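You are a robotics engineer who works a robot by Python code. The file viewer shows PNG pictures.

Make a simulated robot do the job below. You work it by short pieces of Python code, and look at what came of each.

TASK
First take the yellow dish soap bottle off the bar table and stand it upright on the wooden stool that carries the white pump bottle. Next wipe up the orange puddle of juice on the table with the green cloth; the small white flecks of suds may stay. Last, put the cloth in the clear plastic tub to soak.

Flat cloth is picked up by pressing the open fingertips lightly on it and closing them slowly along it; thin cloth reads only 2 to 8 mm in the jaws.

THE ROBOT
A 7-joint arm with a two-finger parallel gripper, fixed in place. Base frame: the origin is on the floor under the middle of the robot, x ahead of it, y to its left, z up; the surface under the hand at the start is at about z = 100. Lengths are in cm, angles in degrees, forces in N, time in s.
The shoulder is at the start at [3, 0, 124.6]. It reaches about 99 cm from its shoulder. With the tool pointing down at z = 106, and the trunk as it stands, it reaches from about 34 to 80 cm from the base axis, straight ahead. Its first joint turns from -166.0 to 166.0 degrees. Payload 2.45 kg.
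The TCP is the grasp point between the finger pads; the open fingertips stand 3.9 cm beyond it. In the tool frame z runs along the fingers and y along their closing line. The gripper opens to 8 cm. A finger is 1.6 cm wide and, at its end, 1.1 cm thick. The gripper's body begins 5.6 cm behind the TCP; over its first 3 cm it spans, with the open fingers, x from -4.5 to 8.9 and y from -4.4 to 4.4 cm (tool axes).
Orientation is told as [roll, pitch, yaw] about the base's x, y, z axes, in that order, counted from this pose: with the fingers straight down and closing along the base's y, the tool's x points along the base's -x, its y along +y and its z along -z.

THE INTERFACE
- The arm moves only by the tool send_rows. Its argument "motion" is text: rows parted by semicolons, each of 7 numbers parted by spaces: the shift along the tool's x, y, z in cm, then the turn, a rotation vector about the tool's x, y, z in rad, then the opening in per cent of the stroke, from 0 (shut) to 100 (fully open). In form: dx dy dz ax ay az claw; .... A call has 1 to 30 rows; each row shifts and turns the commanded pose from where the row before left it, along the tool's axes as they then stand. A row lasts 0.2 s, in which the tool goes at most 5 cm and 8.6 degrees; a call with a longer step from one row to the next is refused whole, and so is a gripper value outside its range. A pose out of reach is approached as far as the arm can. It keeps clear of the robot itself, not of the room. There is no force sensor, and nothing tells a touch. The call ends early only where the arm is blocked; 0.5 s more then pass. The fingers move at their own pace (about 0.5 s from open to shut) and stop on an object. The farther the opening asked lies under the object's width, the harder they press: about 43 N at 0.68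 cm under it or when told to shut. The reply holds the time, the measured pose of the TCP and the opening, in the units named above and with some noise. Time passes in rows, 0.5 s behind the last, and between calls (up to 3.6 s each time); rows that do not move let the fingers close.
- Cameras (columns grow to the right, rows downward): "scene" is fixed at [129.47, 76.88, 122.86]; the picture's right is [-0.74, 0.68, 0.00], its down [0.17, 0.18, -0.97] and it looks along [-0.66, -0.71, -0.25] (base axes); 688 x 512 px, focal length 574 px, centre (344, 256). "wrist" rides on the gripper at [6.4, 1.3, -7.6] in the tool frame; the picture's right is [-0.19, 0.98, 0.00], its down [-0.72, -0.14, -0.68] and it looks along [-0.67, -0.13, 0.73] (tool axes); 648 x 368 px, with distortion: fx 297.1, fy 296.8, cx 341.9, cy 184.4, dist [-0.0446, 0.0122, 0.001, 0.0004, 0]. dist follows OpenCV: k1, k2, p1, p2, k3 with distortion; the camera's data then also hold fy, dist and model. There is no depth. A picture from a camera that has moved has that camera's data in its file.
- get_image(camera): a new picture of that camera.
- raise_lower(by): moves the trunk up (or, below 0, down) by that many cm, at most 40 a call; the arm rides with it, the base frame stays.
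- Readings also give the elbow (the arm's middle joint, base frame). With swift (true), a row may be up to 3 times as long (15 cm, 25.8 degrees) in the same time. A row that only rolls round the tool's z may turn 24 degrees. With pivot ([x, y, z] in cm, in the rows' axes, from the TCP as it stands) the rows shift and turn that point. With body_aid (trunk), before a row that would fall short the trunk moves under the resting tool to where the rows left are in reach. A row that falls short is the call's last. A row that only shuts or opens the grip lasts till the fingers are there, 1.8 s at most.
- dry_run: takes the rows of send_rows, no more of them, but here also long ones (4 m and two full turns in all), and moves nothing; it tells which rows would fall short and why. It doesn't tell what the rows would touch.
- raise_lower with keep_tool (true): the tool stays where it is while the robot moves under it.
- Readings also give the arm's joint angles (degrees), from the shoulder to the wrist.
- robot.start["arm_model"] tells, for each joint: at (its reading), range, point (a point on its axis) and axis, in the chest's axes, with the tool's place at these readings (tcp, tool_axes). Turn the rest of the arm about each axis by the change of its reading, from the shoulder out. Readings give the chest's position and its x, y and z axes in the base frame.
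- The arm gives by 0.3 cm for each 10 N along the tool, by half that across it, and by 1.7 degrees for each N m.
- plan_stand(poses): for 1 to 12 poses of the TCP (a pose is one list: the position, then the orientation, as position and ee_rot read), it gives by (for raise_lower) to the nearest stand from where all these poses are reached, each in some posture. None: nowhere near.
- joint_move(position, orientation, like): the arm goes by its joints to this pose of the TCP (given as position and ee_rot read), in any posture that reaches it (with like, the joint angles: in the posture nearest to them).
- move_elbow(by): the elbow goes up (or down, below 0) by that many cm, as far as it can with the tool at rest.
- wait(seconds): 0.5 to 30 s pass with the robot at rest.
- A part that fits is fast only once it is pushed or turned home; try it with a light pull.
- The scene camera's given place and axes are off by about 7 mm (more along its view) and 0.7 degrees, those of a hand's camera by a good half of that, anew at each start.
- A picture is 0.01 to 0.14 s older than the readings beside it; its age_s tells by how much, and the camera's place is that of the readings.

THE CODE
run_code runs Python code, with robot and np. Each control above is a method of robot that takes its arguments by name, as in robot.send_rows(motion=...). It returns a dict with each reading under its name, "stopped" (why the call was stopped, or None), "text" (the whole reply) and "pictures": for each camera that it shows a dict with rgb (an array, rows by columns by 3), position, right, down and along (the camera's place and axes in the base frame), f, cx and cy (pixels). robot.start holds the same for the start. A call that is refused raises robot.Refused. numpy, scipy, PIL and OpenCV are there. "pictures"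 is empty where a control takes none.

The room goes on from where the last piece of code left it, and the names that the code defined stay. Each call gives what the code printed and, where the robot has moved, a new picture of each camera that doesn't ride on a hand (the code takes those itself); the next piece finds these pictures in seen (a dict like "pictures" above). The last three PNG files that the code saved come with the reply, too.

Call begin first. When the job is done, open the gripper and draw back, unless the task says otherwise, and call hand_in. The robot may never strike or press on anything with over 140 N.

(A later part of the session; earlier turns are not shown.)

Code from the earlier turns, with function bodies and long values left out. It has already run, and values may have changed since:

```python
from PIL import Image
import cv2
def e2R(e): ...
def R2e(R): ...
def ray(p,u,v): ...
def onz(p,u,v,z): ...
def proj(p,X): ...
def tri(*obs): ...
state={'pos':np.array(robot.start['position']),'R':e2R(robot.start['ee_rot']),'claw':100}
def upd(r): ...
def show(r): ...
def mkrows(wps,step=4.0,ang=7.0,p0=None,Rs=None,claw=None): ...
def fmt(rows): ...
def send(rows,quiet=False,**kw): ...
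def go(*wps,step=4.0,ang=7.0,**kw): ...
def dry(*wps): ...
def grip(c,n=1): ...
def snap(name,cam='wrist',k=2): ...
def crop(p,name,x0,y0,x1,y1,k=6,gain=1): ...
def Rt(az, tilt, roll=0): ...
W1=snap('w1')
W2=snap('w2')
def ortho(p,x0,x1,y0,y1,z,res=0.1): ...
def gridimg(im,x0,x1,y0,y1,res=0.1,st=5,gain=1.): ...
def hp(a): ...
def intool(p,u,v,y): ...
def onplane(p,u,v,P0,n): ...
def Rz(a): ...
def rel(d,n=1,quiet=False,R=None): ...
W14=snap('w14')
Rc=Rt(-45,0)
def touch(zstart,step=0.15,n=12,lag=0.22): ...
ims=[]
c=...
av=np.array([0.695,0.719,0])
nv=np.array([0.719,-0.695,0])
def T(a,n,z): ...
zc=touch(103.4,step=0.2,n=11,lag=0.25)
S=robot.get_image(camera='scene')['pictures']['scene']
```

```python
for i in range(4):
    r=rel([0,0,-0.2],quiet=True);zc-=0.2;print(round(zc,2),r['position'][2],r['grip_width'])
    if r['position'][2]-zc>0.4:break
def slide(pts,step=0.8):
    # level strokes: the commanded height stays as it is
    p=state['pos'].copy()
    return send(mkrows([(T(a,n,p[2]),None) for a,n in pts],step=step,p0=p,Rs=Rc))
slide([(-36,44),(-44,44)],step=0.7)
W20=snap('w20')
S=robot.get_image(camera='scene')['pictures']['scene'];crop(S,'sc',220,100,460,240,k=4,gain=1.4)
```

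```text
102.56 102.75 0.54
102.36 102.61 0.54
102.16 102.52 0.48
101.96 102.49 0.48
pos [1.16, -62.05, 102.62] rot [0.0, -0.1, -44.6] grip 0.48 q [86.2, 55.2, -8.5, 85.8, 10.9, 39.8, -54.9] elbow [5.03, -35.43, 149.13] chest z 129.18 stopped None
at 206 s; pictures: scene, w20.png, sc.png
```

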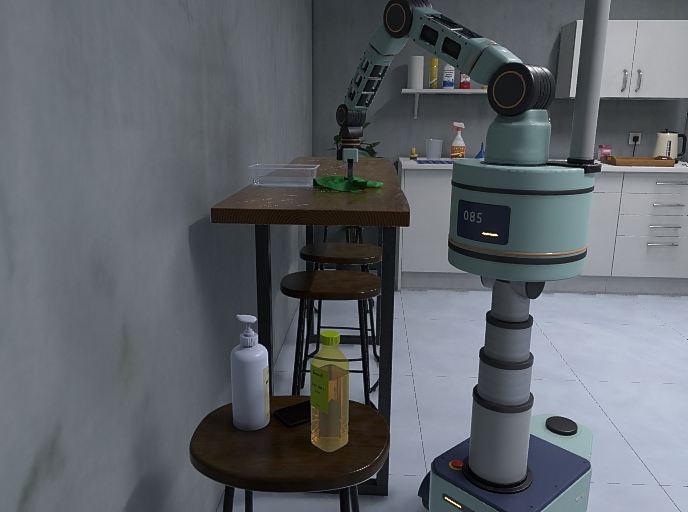

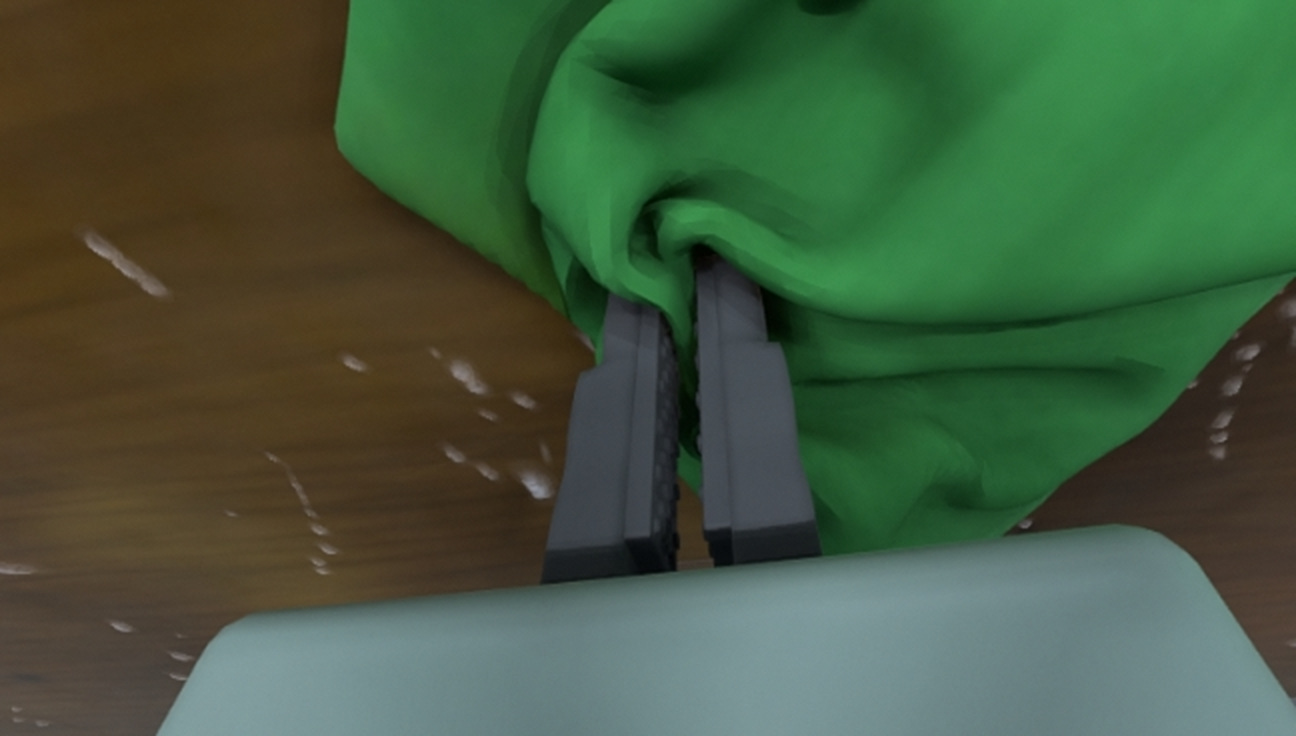

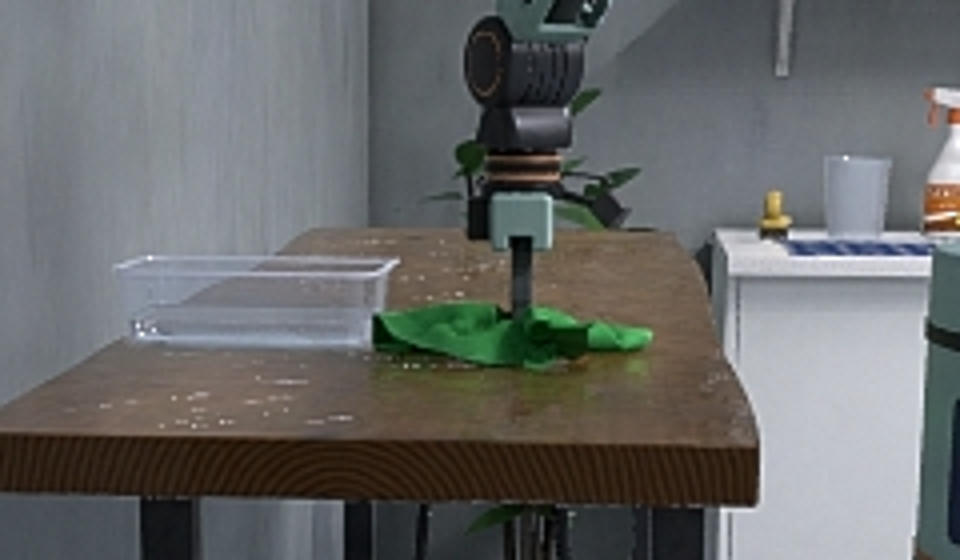

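```python
slide([(-41,46),(-27,46)],step=0.8)
slide([(-26,42),(-42,42)],step=0.8)
slide([(-42,44),(-24,44)],step=0.8)
rel([0,0,3],n=3)
go((T(-22,44,127),Rc),step=2.5)
W21=snap('w21')
go((T(-17,46,127),Rt(-55,-10)),step=2.5)
W22=snap('w22')
box=(-12,28,-75,-35)
Image.fromarray(np.hstack([gridimg(ortho(p,*box,100.0,0.08),*box,0.08,gain=1.6) for p in (W2,W21,W22)])).save('o.png')
```

```text
pos [14.01, -51.87, 102.36] rot [-0.3, 0.0, -44.6] grip 0.53 q [71.3, 47.0, -8.5, 106.1, 12.7, 27.7, -43.6] elbow [12.74, -30.57, 154.04] chest z 129.18 stopped None
pos [1.29, -59.08, 102.29] rot [-0.1, -0.2, -45.1] grip 0.48 q [86.5, 52.2, -7.4, 93.1, 10.2, 35.2, -54.3] elbow [4.53, -34.37, 151.1] chest z 129.18 stopped None
pos [14.73, -48.11, 102.37] rot [-0.8, -0.3, -45.2] grip 0.52 q [70.0, 44.4, -7.6, 112.8, 12.5, 22.9, -41.8] elbow [12.94, -29.44, 155.42] chest z 129.19 stopped None
pos [14.9, -47.9, 105.23] rot [-0.3, -0.1, -45.1] grip 0.52 q [69.4, 40.9, -8.3, 113.6, 12.0, 26.2, -41.3] elbow [12.75, -27.66, 157.35] chest z 129.27 stopped None
pos [16.32, -46.25, 126.87] rot [-0.3, 0.0, -45.1] grip 0.52 q [62.0, 17.7, -14.2, 110.1, 5.1, 52.7, -33.5] elbow [9.86, -14.36, 166.48] chest z 129.27 stopped None
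pos [20.97, -44.31, 126.89] rot [0.2, 9.9, -54.7] grip 0.52 q [55.1, 22.0, -14.9, 104.2, 3.6, 64.2, -16.6] elbow [13.13, -15.63, 165.54] chest z 129.27 stopped None
at 227 s; pictures: scene, w21.png, w22.png, o.png
```

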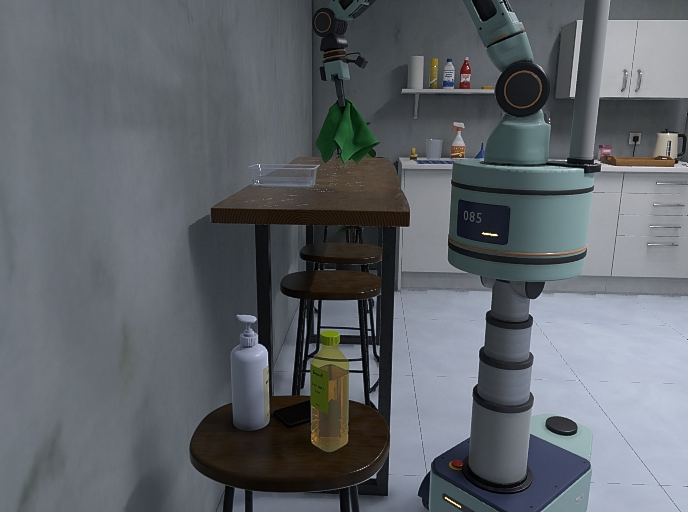

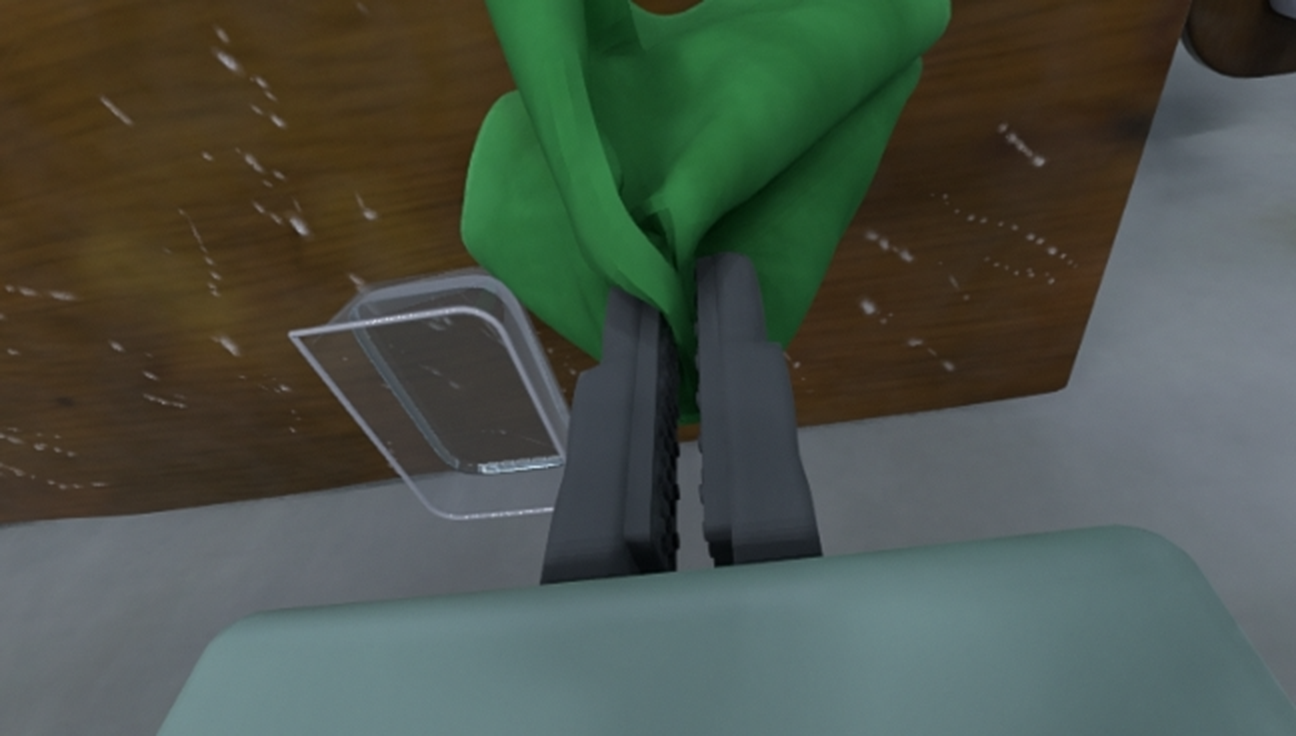

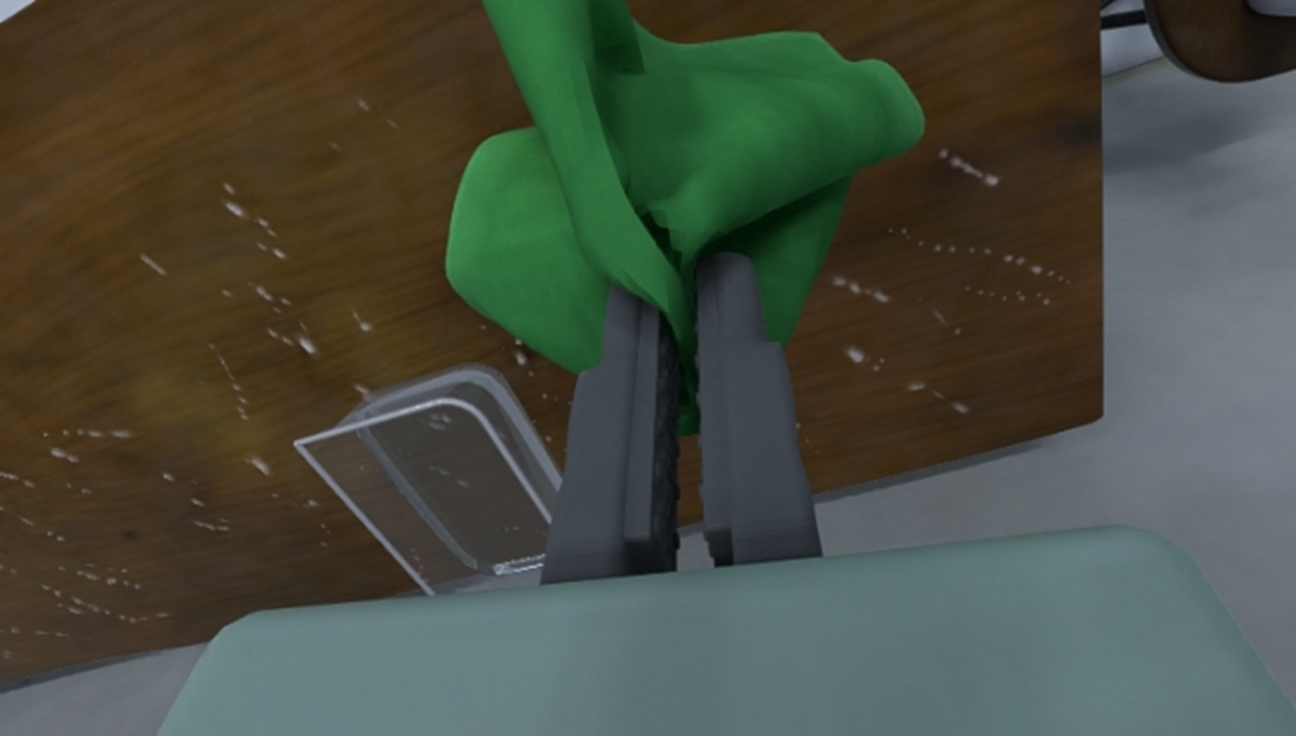

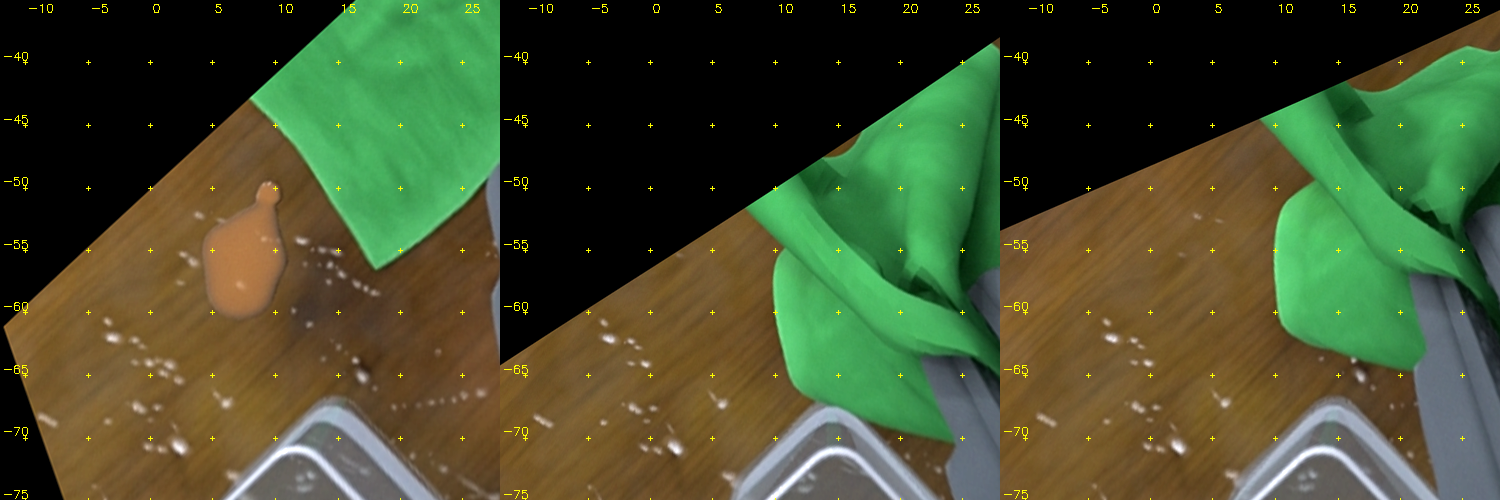

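```python
go((T(-8,44,125),Rt(-55,-12)),step=2.5)
W23=snap('w23')
go((T(-30,42,126),Rt(-50,-12)),(T(-48,41,125),Rt(-50,-12)),step=2.5)
W24=snap('w24')
box=(-12,28,-75,-35)
Image.fromarray(np.hstack([gridimg(ortho(p,*box,100.0,0.08),*box,0.08,gain=1.7) for p in (W1,W23,W24)])).save('o.png')
```

```text
pos [26.23, -36.23, 125.09] rot [0.0, 11.9, -54.8] grip 0.52 q [46.6, 18.3, -12.5, 113.0, 3.7, 61.1, -6.1] elbow [13.54, -12.58, 166.39] chest z 129.27 stopped None
pos [-3.74, -63.19, 124.81] rot [0.2, 12.3, -50.1] grip 0.52 q [82.9, 44.5, -19.1, 70.2, 4.6, 75.5, -49.1] elbow [5.48, -31.06, 155.61] chest z 129.27 stopped None
at 237 s; pictures: scene, w23.png, w24.png, o.png
```

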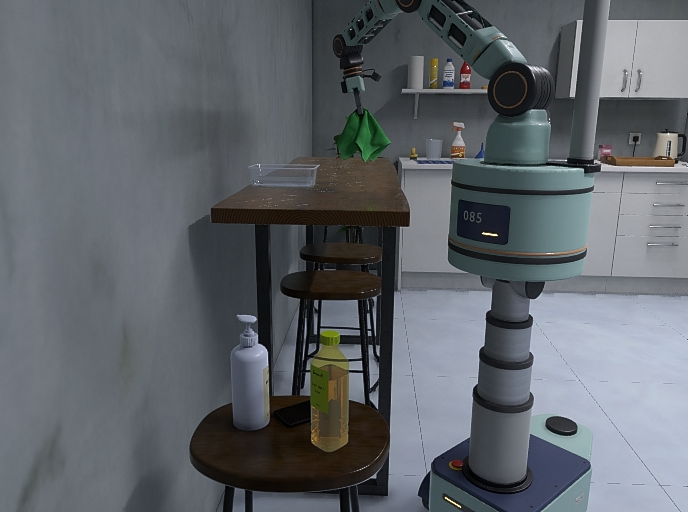

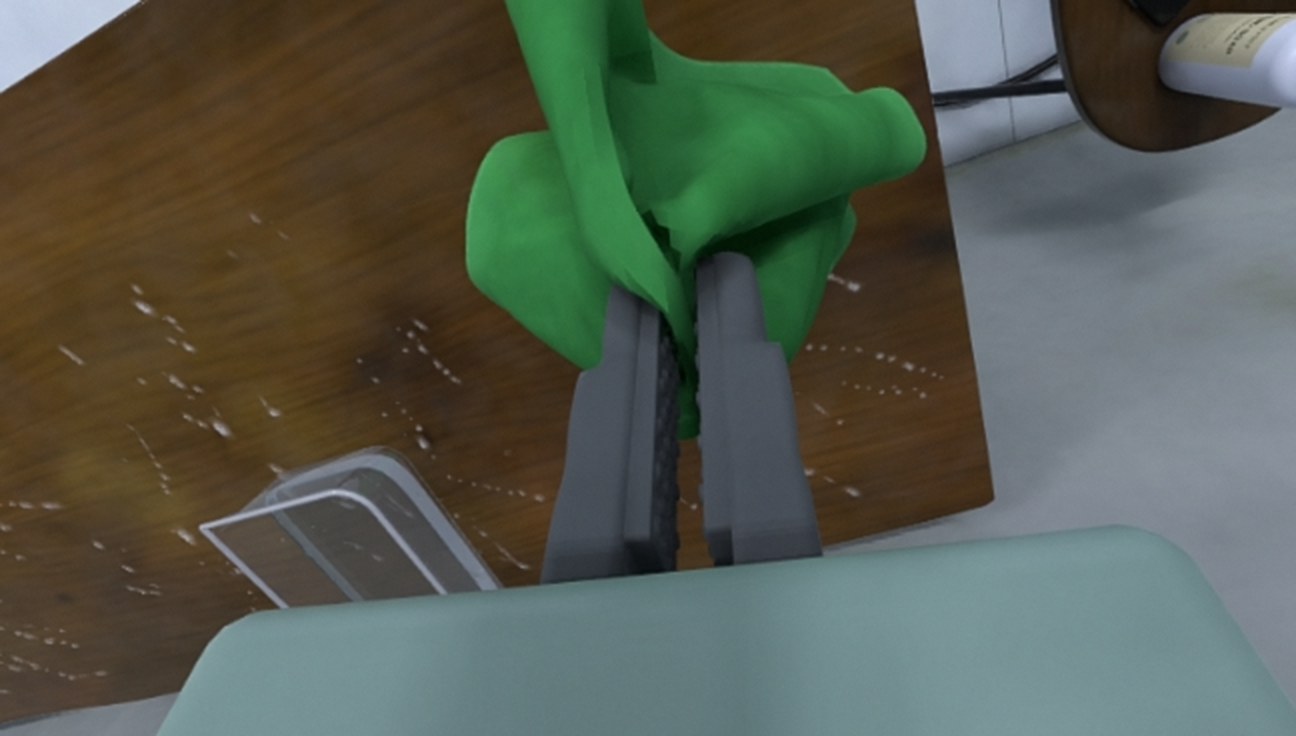

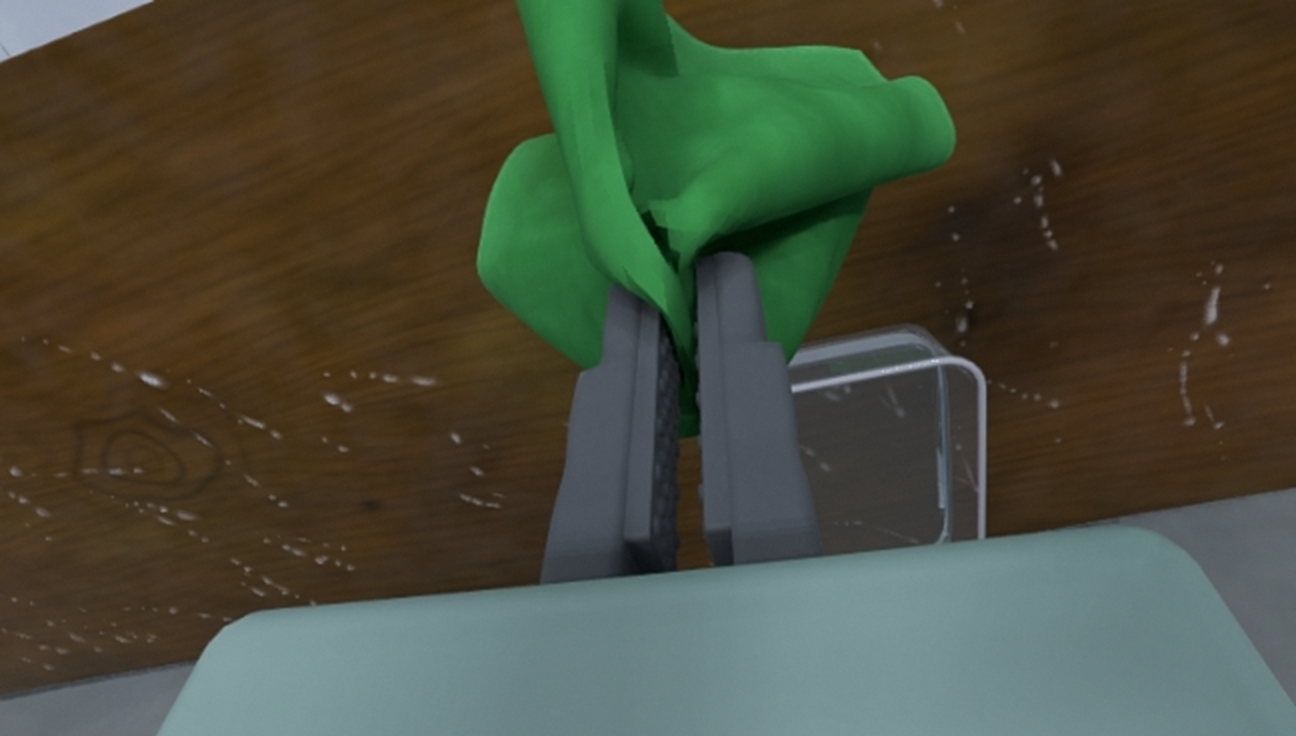

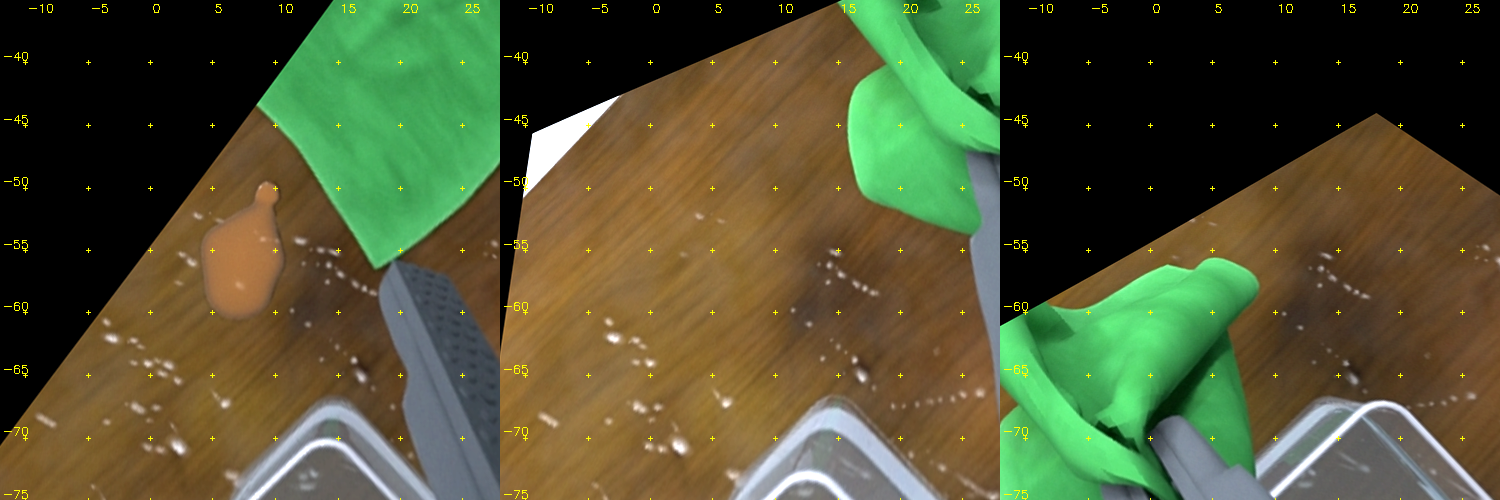

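```python
print(tri((W14,627/2,341/2),(W1,167/2,244/2),(W21,291/2,333/2)))
box=(0,35,-95,-60)
Image.fromarray(np.hstack([gridimg(ortho(p,*box,105.9,0.07),*box,0.07,gain=1.5) for p in (W2,W14,W21)])).save('o.png')
for u,v in [(627,341),(805,236),(942,472),(785,550)]:
    X=onz(W14,u/2,v/2,105.9);print(X,round(av@X,1),round(nv@X,1))
P=state['pos']
for u,v in [(478,265),(520,145),(955,135),(865,52),(690,437),(570,0),(865,200)]:
    X=onz(W24,u/2,v/2,P[2]-12)-P;print('lobe',round(av@X,1),round(nv@X,1))
S=robot.get_image(camera='scene')['pictures']['scene'];crop(S,'sc',220,40,460,240,k=4,gain=1.4)
for tilt in (10,20,30):
    Rb=Rt(-60,tilt)
    dry((T(-44,66,127),Rb),(T(-44,66,104),Rb))
```

```text
(array([  4.81, -74.37, 105.58]), [0.07, 0.14, 0.1])
[  4.77 -74.2  105.9 ] -50.0 55.0
[ 14.81 -65.07 105.9 ] -36.5 55.9
[ 29.1  -80.19 105.9 ] -37.4 76.7
[ 19.58 -89.84 105.9 ] -51.0 76.5
lobe -8.8 0.6
lobe -5.4 -3.0
lobe 8.6 0.9
lobe 6.2 -2.4
lobe -3.4 10.5
lobe -2.1 -6.4
lobe 5.5 2.2
every row is in reach
every row is in reach
every row is in reach
at 242 s; pictures: scene, o.png, sc.png
```

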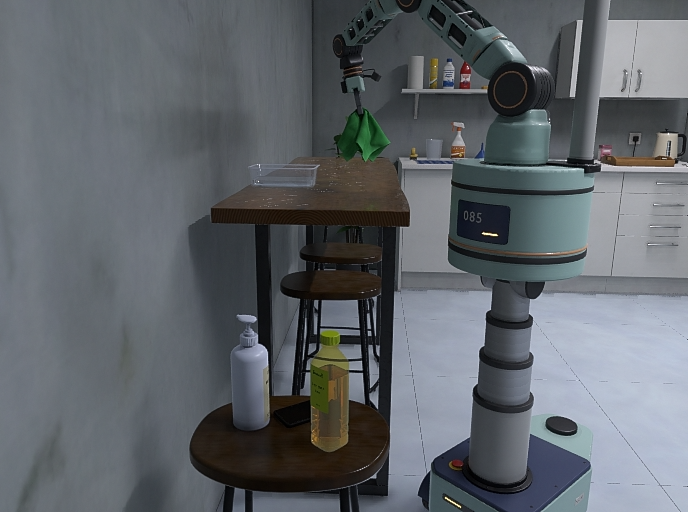

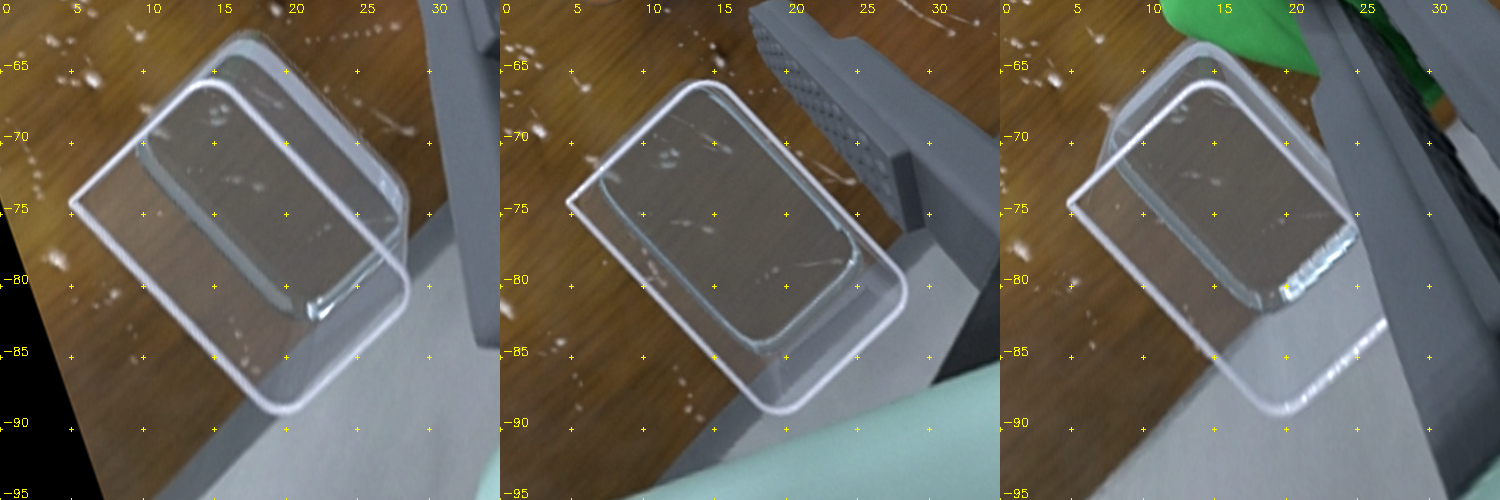

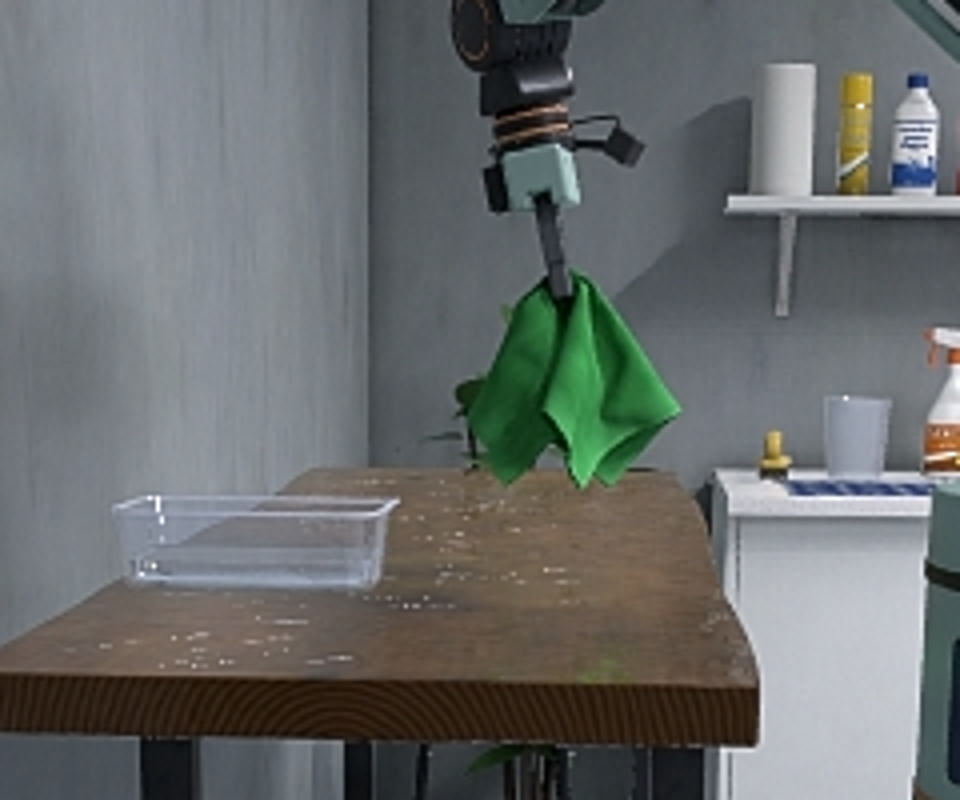

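```python
Rb=Rt(-47,10)
wps=[(T(-43.7,55,127),Rb),(T(-43.7,65.5,126),Rb)]
r=dry(*wps,(T(-43.7,65.5,104),Rb))
if 'every row' in r['text']:
    go(*wps,step=2)
    robot.wait(seconds=1)
    W25=snap('w25')
    go((T(-43.7,65.5,119.5),Rb),step=1)
    W26=snap('w26')
    S=robot.get_image(camera='scene')['pictures']['scene'];crop(S,'sc',210,80,370,210,k=6,gain=1.4)
```

```text
every row is in reach
pos [16.48, -76.81, 126.24] rot [-0.1, -10.0, -47.3] grip 0.52 q [78.3, 60.7, -11.0, 34.8, 15.8, 77.1, -38.3] elbow [9.82, -36.8, 145.71] chest z 129.27 stopped None
pos [16.54, -77.01, 119.33] rot [0.0, -9.8, -46.8] grip 0.52 q [78.0, 63.1, -10.3, 40.5, 16.0, 69.3, -40.1] elbow [10.29, -37.58, 144.37] chest z 129.27 stopped None
at 249 s; pictures: scene, w25.png, w26.png, sc.png
```

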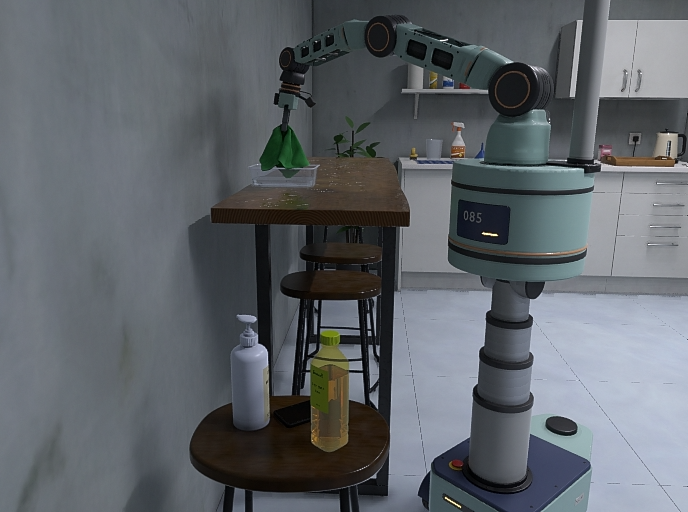

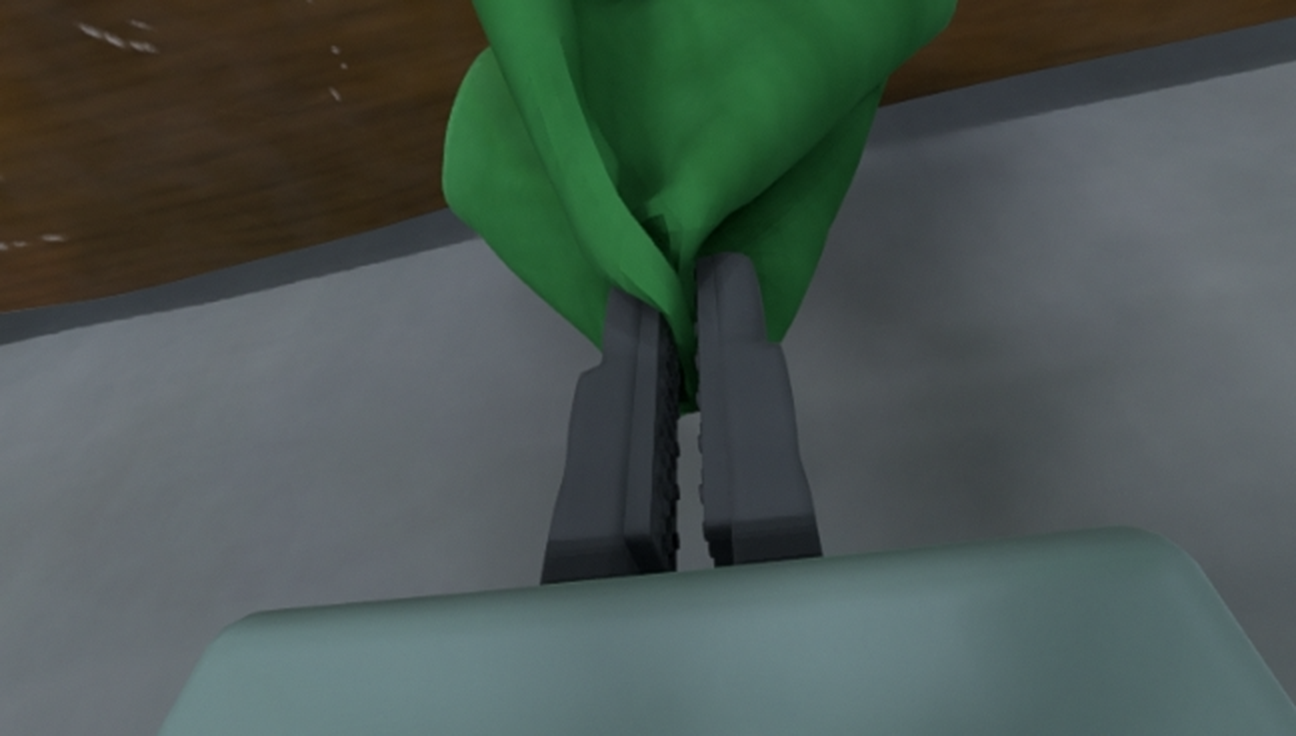

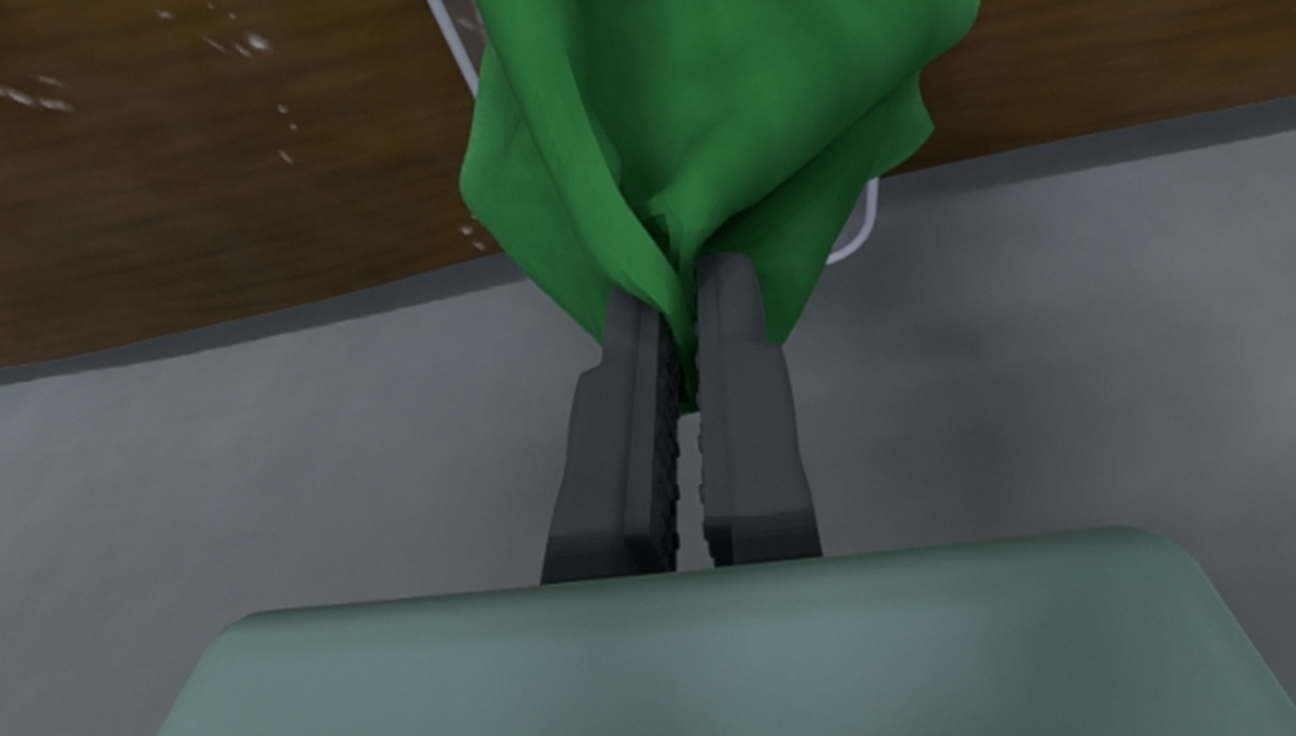

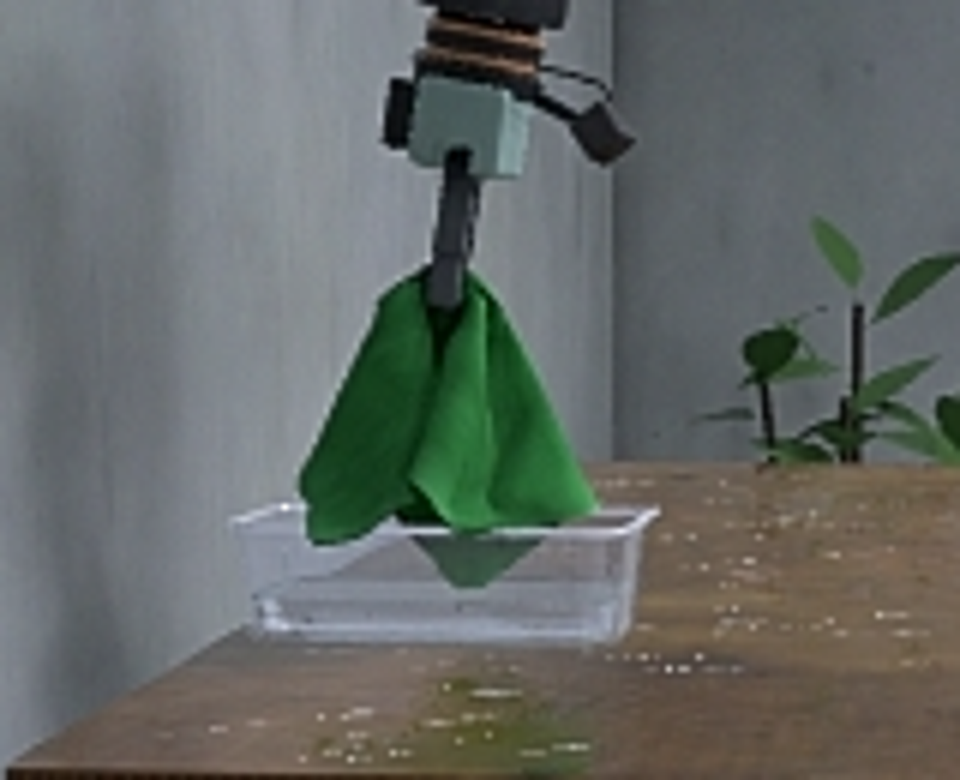

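```python
def look(n='g'):
    w=robot.get_image(camera='wrist')['pictures']['wrist'];S=robot.get_image(camera='scene')['pictures']['scene']
    a=np.clip(w['rgb']*1.3,0,255).astype(np.uint8)
    b=cv2.resize(np.clip(S['rgb'][108:200,225:345]*1.4,0,255).astype(np.uint8),None,fx=6,fy=6,interpolation=cv2.INTER_CUBIC)
    a=cv2.resize(a,(972,552),interpolation=cv2.INTER_CUBIC)
    Image.fromarray(np.hstack([a,b])).save(n+'.png');return w
go((T(-46.5,65.3,120.5),Rb),step=0.7);look('g1')
go((T(-48.5,65.0,120.0),Rb),step=0.7);look('g2')
```

```text
pos [14.68, -78.77, 120.43] rot [0.1, -9.8, -46.8] grip 0.52 q [80.7, 68.2, -10.3, 28.2, 16.0, 76.4, -39.8] elbow [8.59, -38.75, 140.91] chest z 129.27 stopped None
pos [13.05, -79.96, 120.15] rot [0.1, -10.6, -47.3] grip 0.52 q [83.2, 74.8, -10.0, 15.1, 16.3, 82.2, -38.9] elbow [7.26, -39.99, 135.94] chest z 129.27 stopped None
at 253 s; pictures: scene, g1.png, g2.png
```

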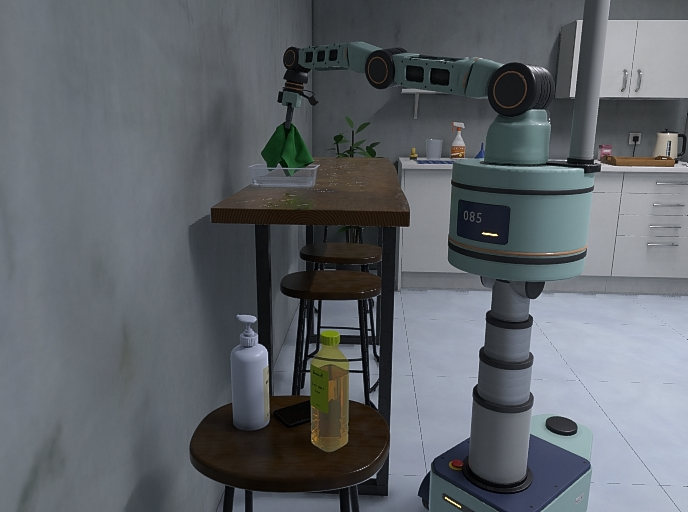

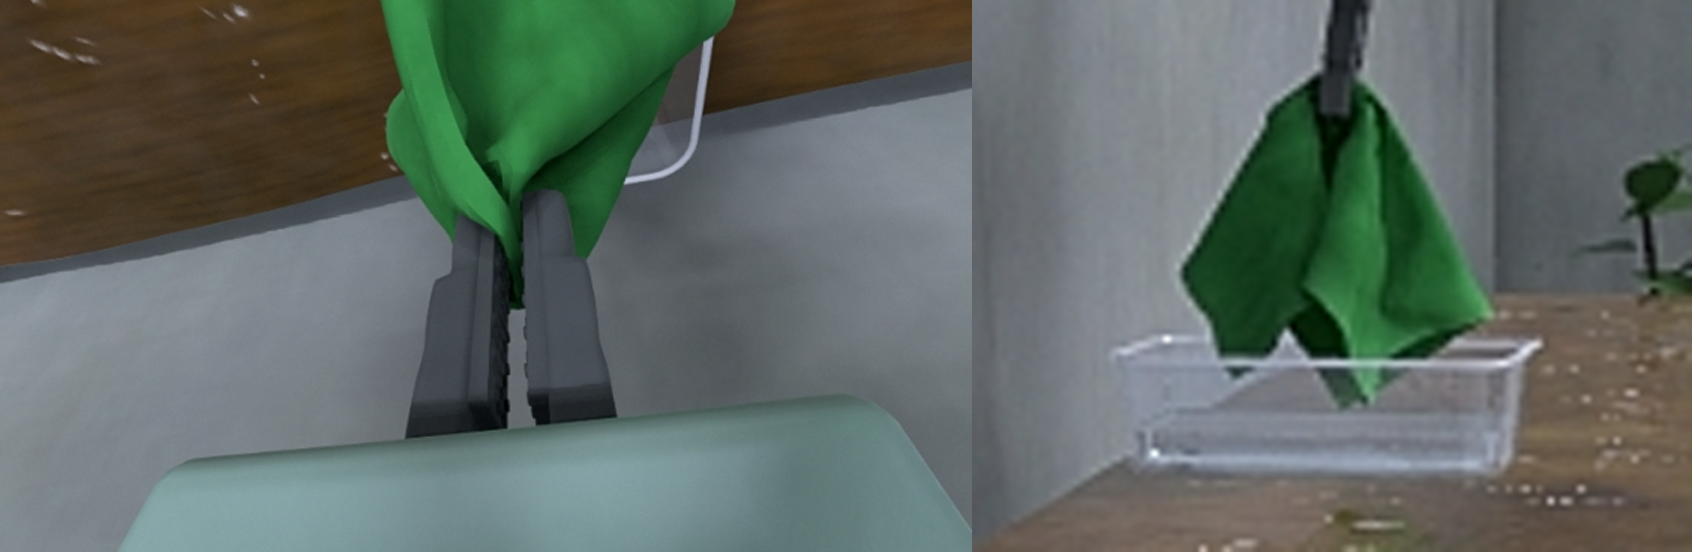

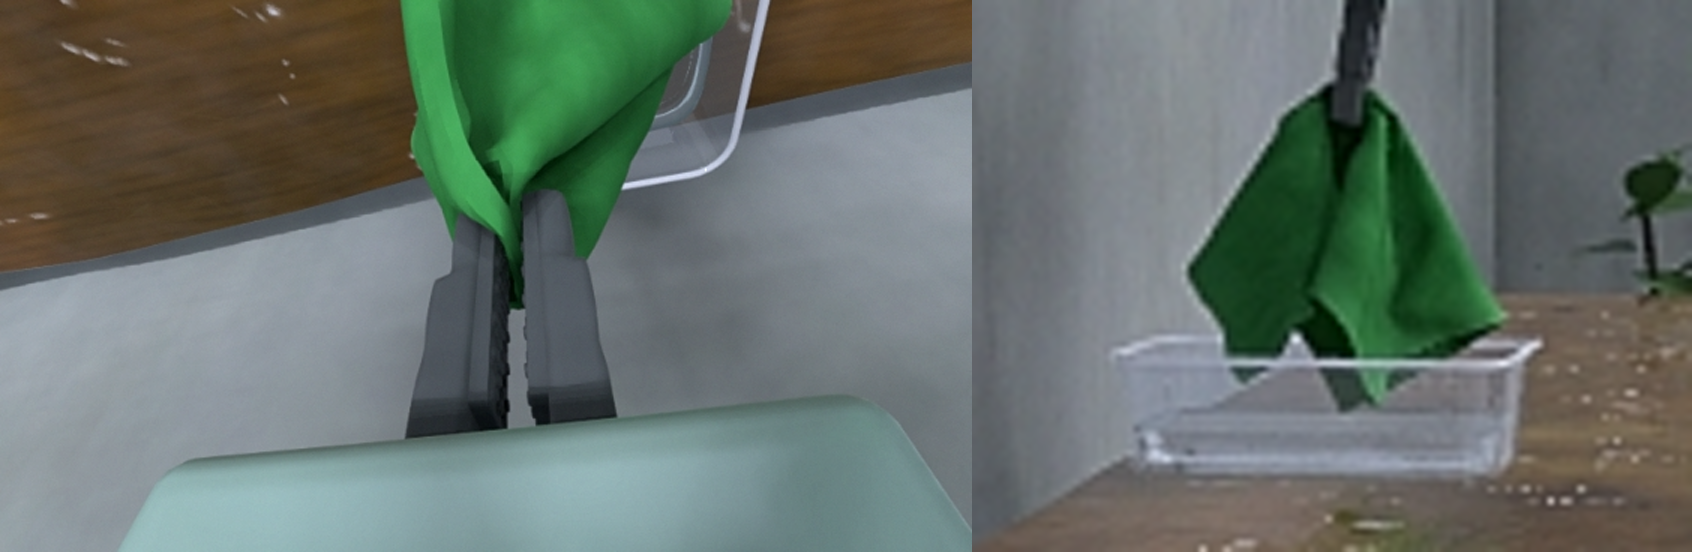

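```python
Rb=Rt(-47,12)
go((T(-46.3,66.0,117.5),Rb),(T(-45.3,66.3,115),Rb),step=0.7);look('g1')
go((T(-43.7,66.3,111.5),Rb),step=0.7);look('g2')
```

```text
pos [16.27, -78.68, 114.88] rot [0.1, -11.8, -47.0] grip 0.52 q [79.4, 68.2, -9.2, 37.0, 16.8, 66.2, -40.8] elbow [9.77, -38.71, 140.79] chest z 129.27 stopped None
pos [17.15, -77.42, 111.47] rot [-0.4, -11.8, -47.0] grip 0.52 q [78.0, 67.3, -9.0, 44.2, 16.9, 59.6, -41.2] elbow [10.47, -38.1, 141.49] chest z 129.27 stopped None
at 258 s; pictures: scene, g1.png, g2.png
```

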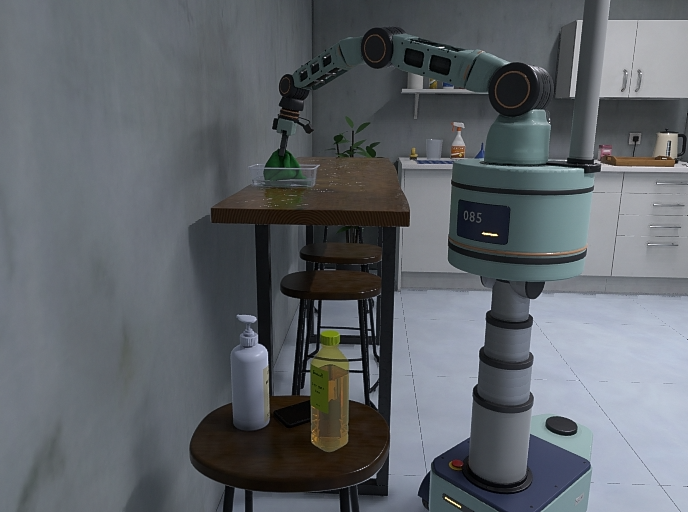

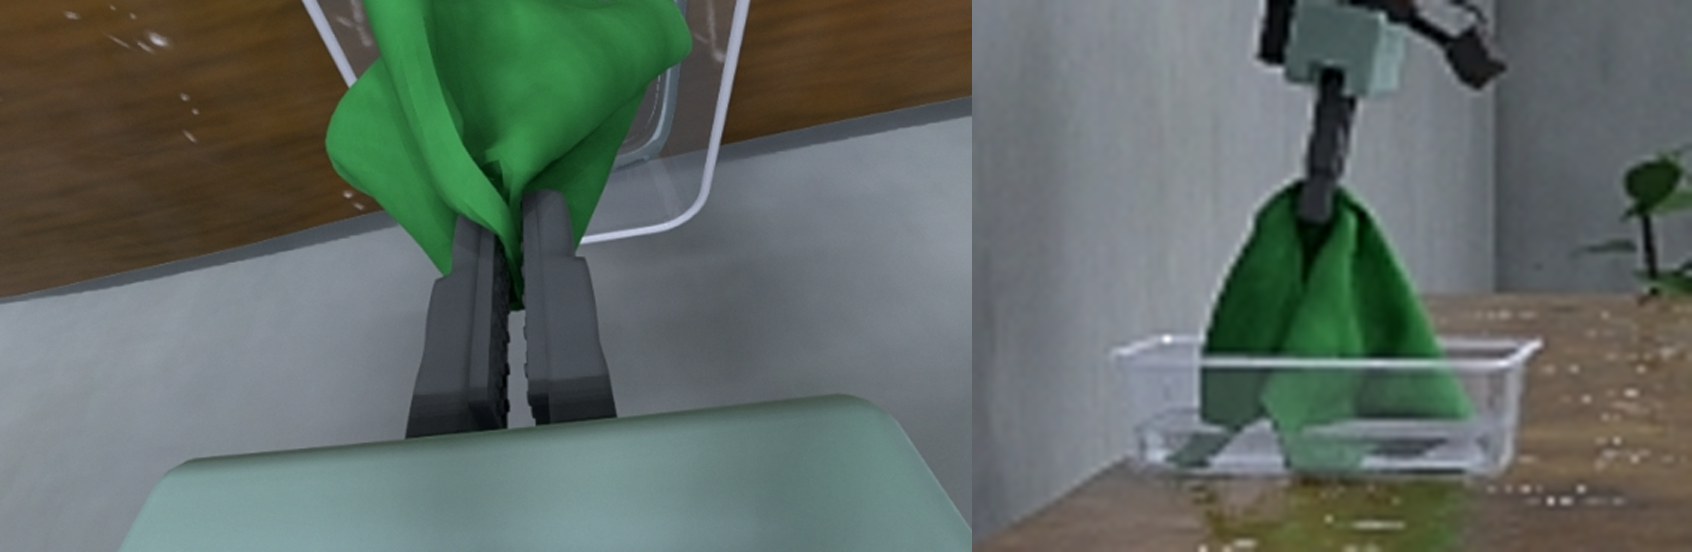

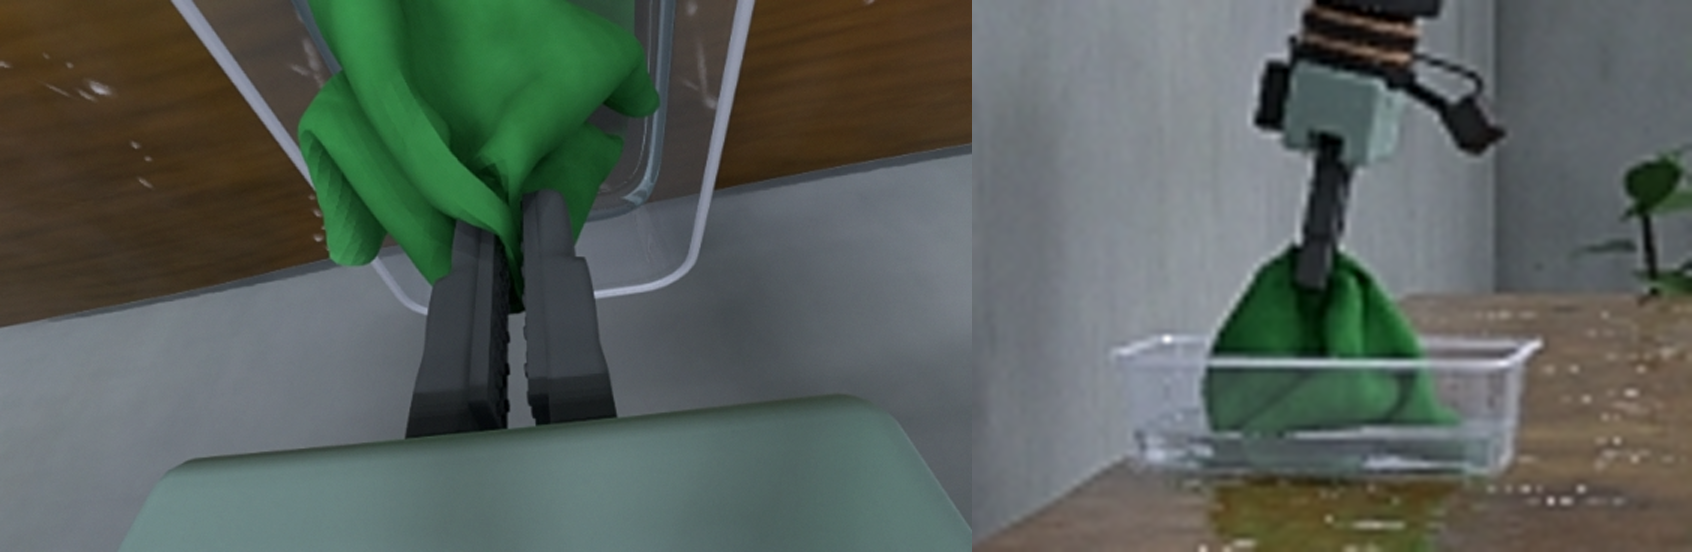

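```python
go((T(-40.5,65.8,112),Rb),step=0.6);look('g1')
```

```text
pos [19.26, -74.98, 112.04] rot [0.2, -12.2, -46.8] grip 0.52 q [75.9, 62.1, -8.4, 54.0, 17.3, 54.9, -41.3] elbow [11.41, -36.84, 144.84] chest z 129.27 stopped None
at 260 s; pictures: scene, g1.png
```

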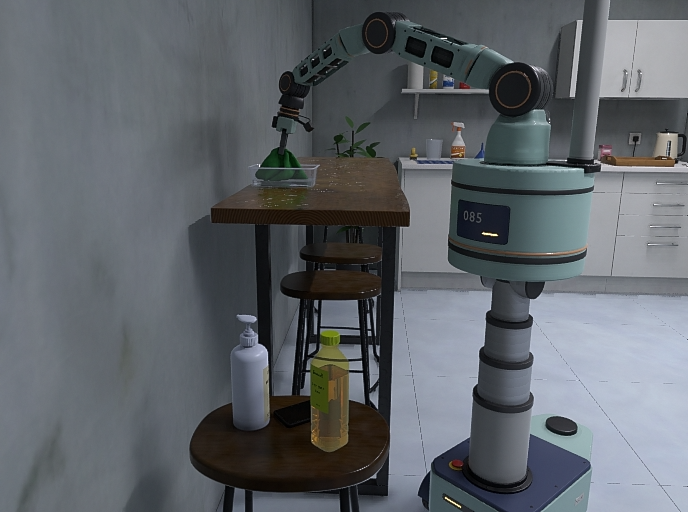

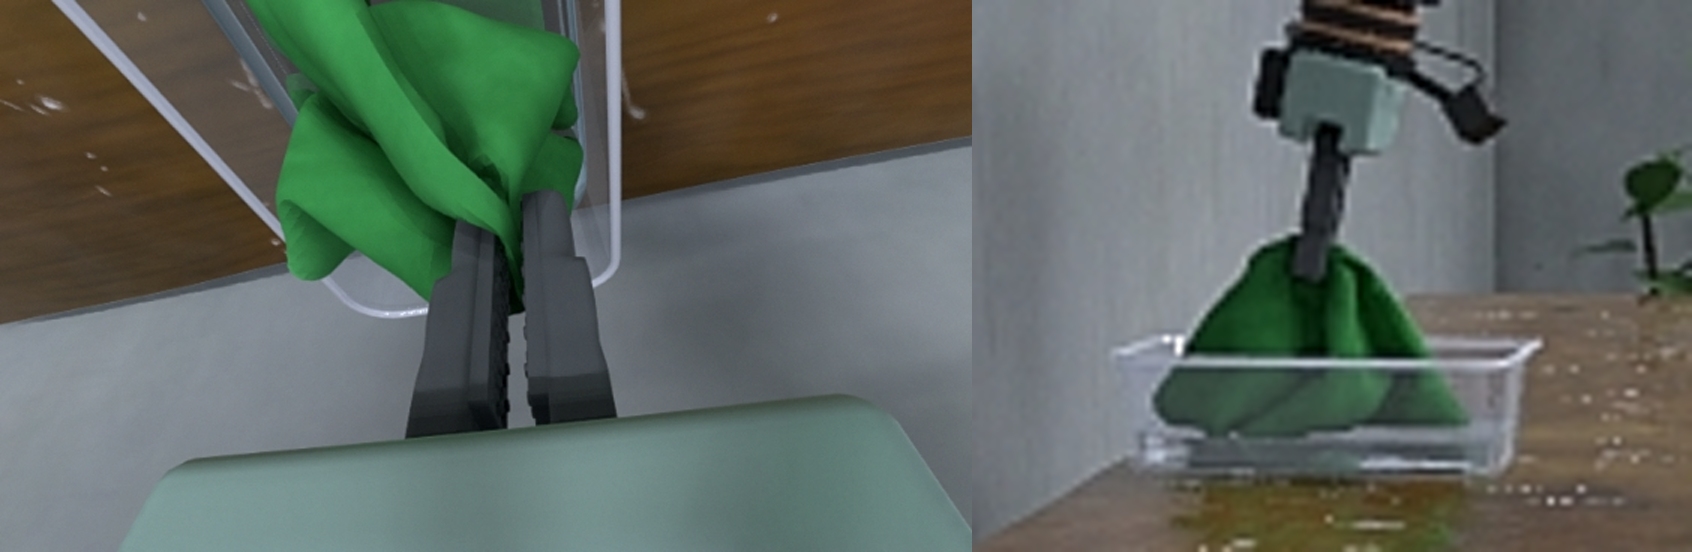

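```python
Rb2=Rt(-55,12,-38)
print(R2e(Rb2))
go((T(-39.0,63.5,115),Rb2),step=0.5,ang=4);look('g1')
```

```text
[ -7.46  -9.43 -16.38]
pos [18.5, -72.05, 114.97] rot [-7.4, -9.1, -16.6] grip 0.51 q [77.3, 54.2, -3.5, 65.0, 9.7, 50.4, -67.4] elbow [10.35, -34.58, 149.73] chest z 129.27 stopped None
at 263 s; pictures: scene, g1.png
```

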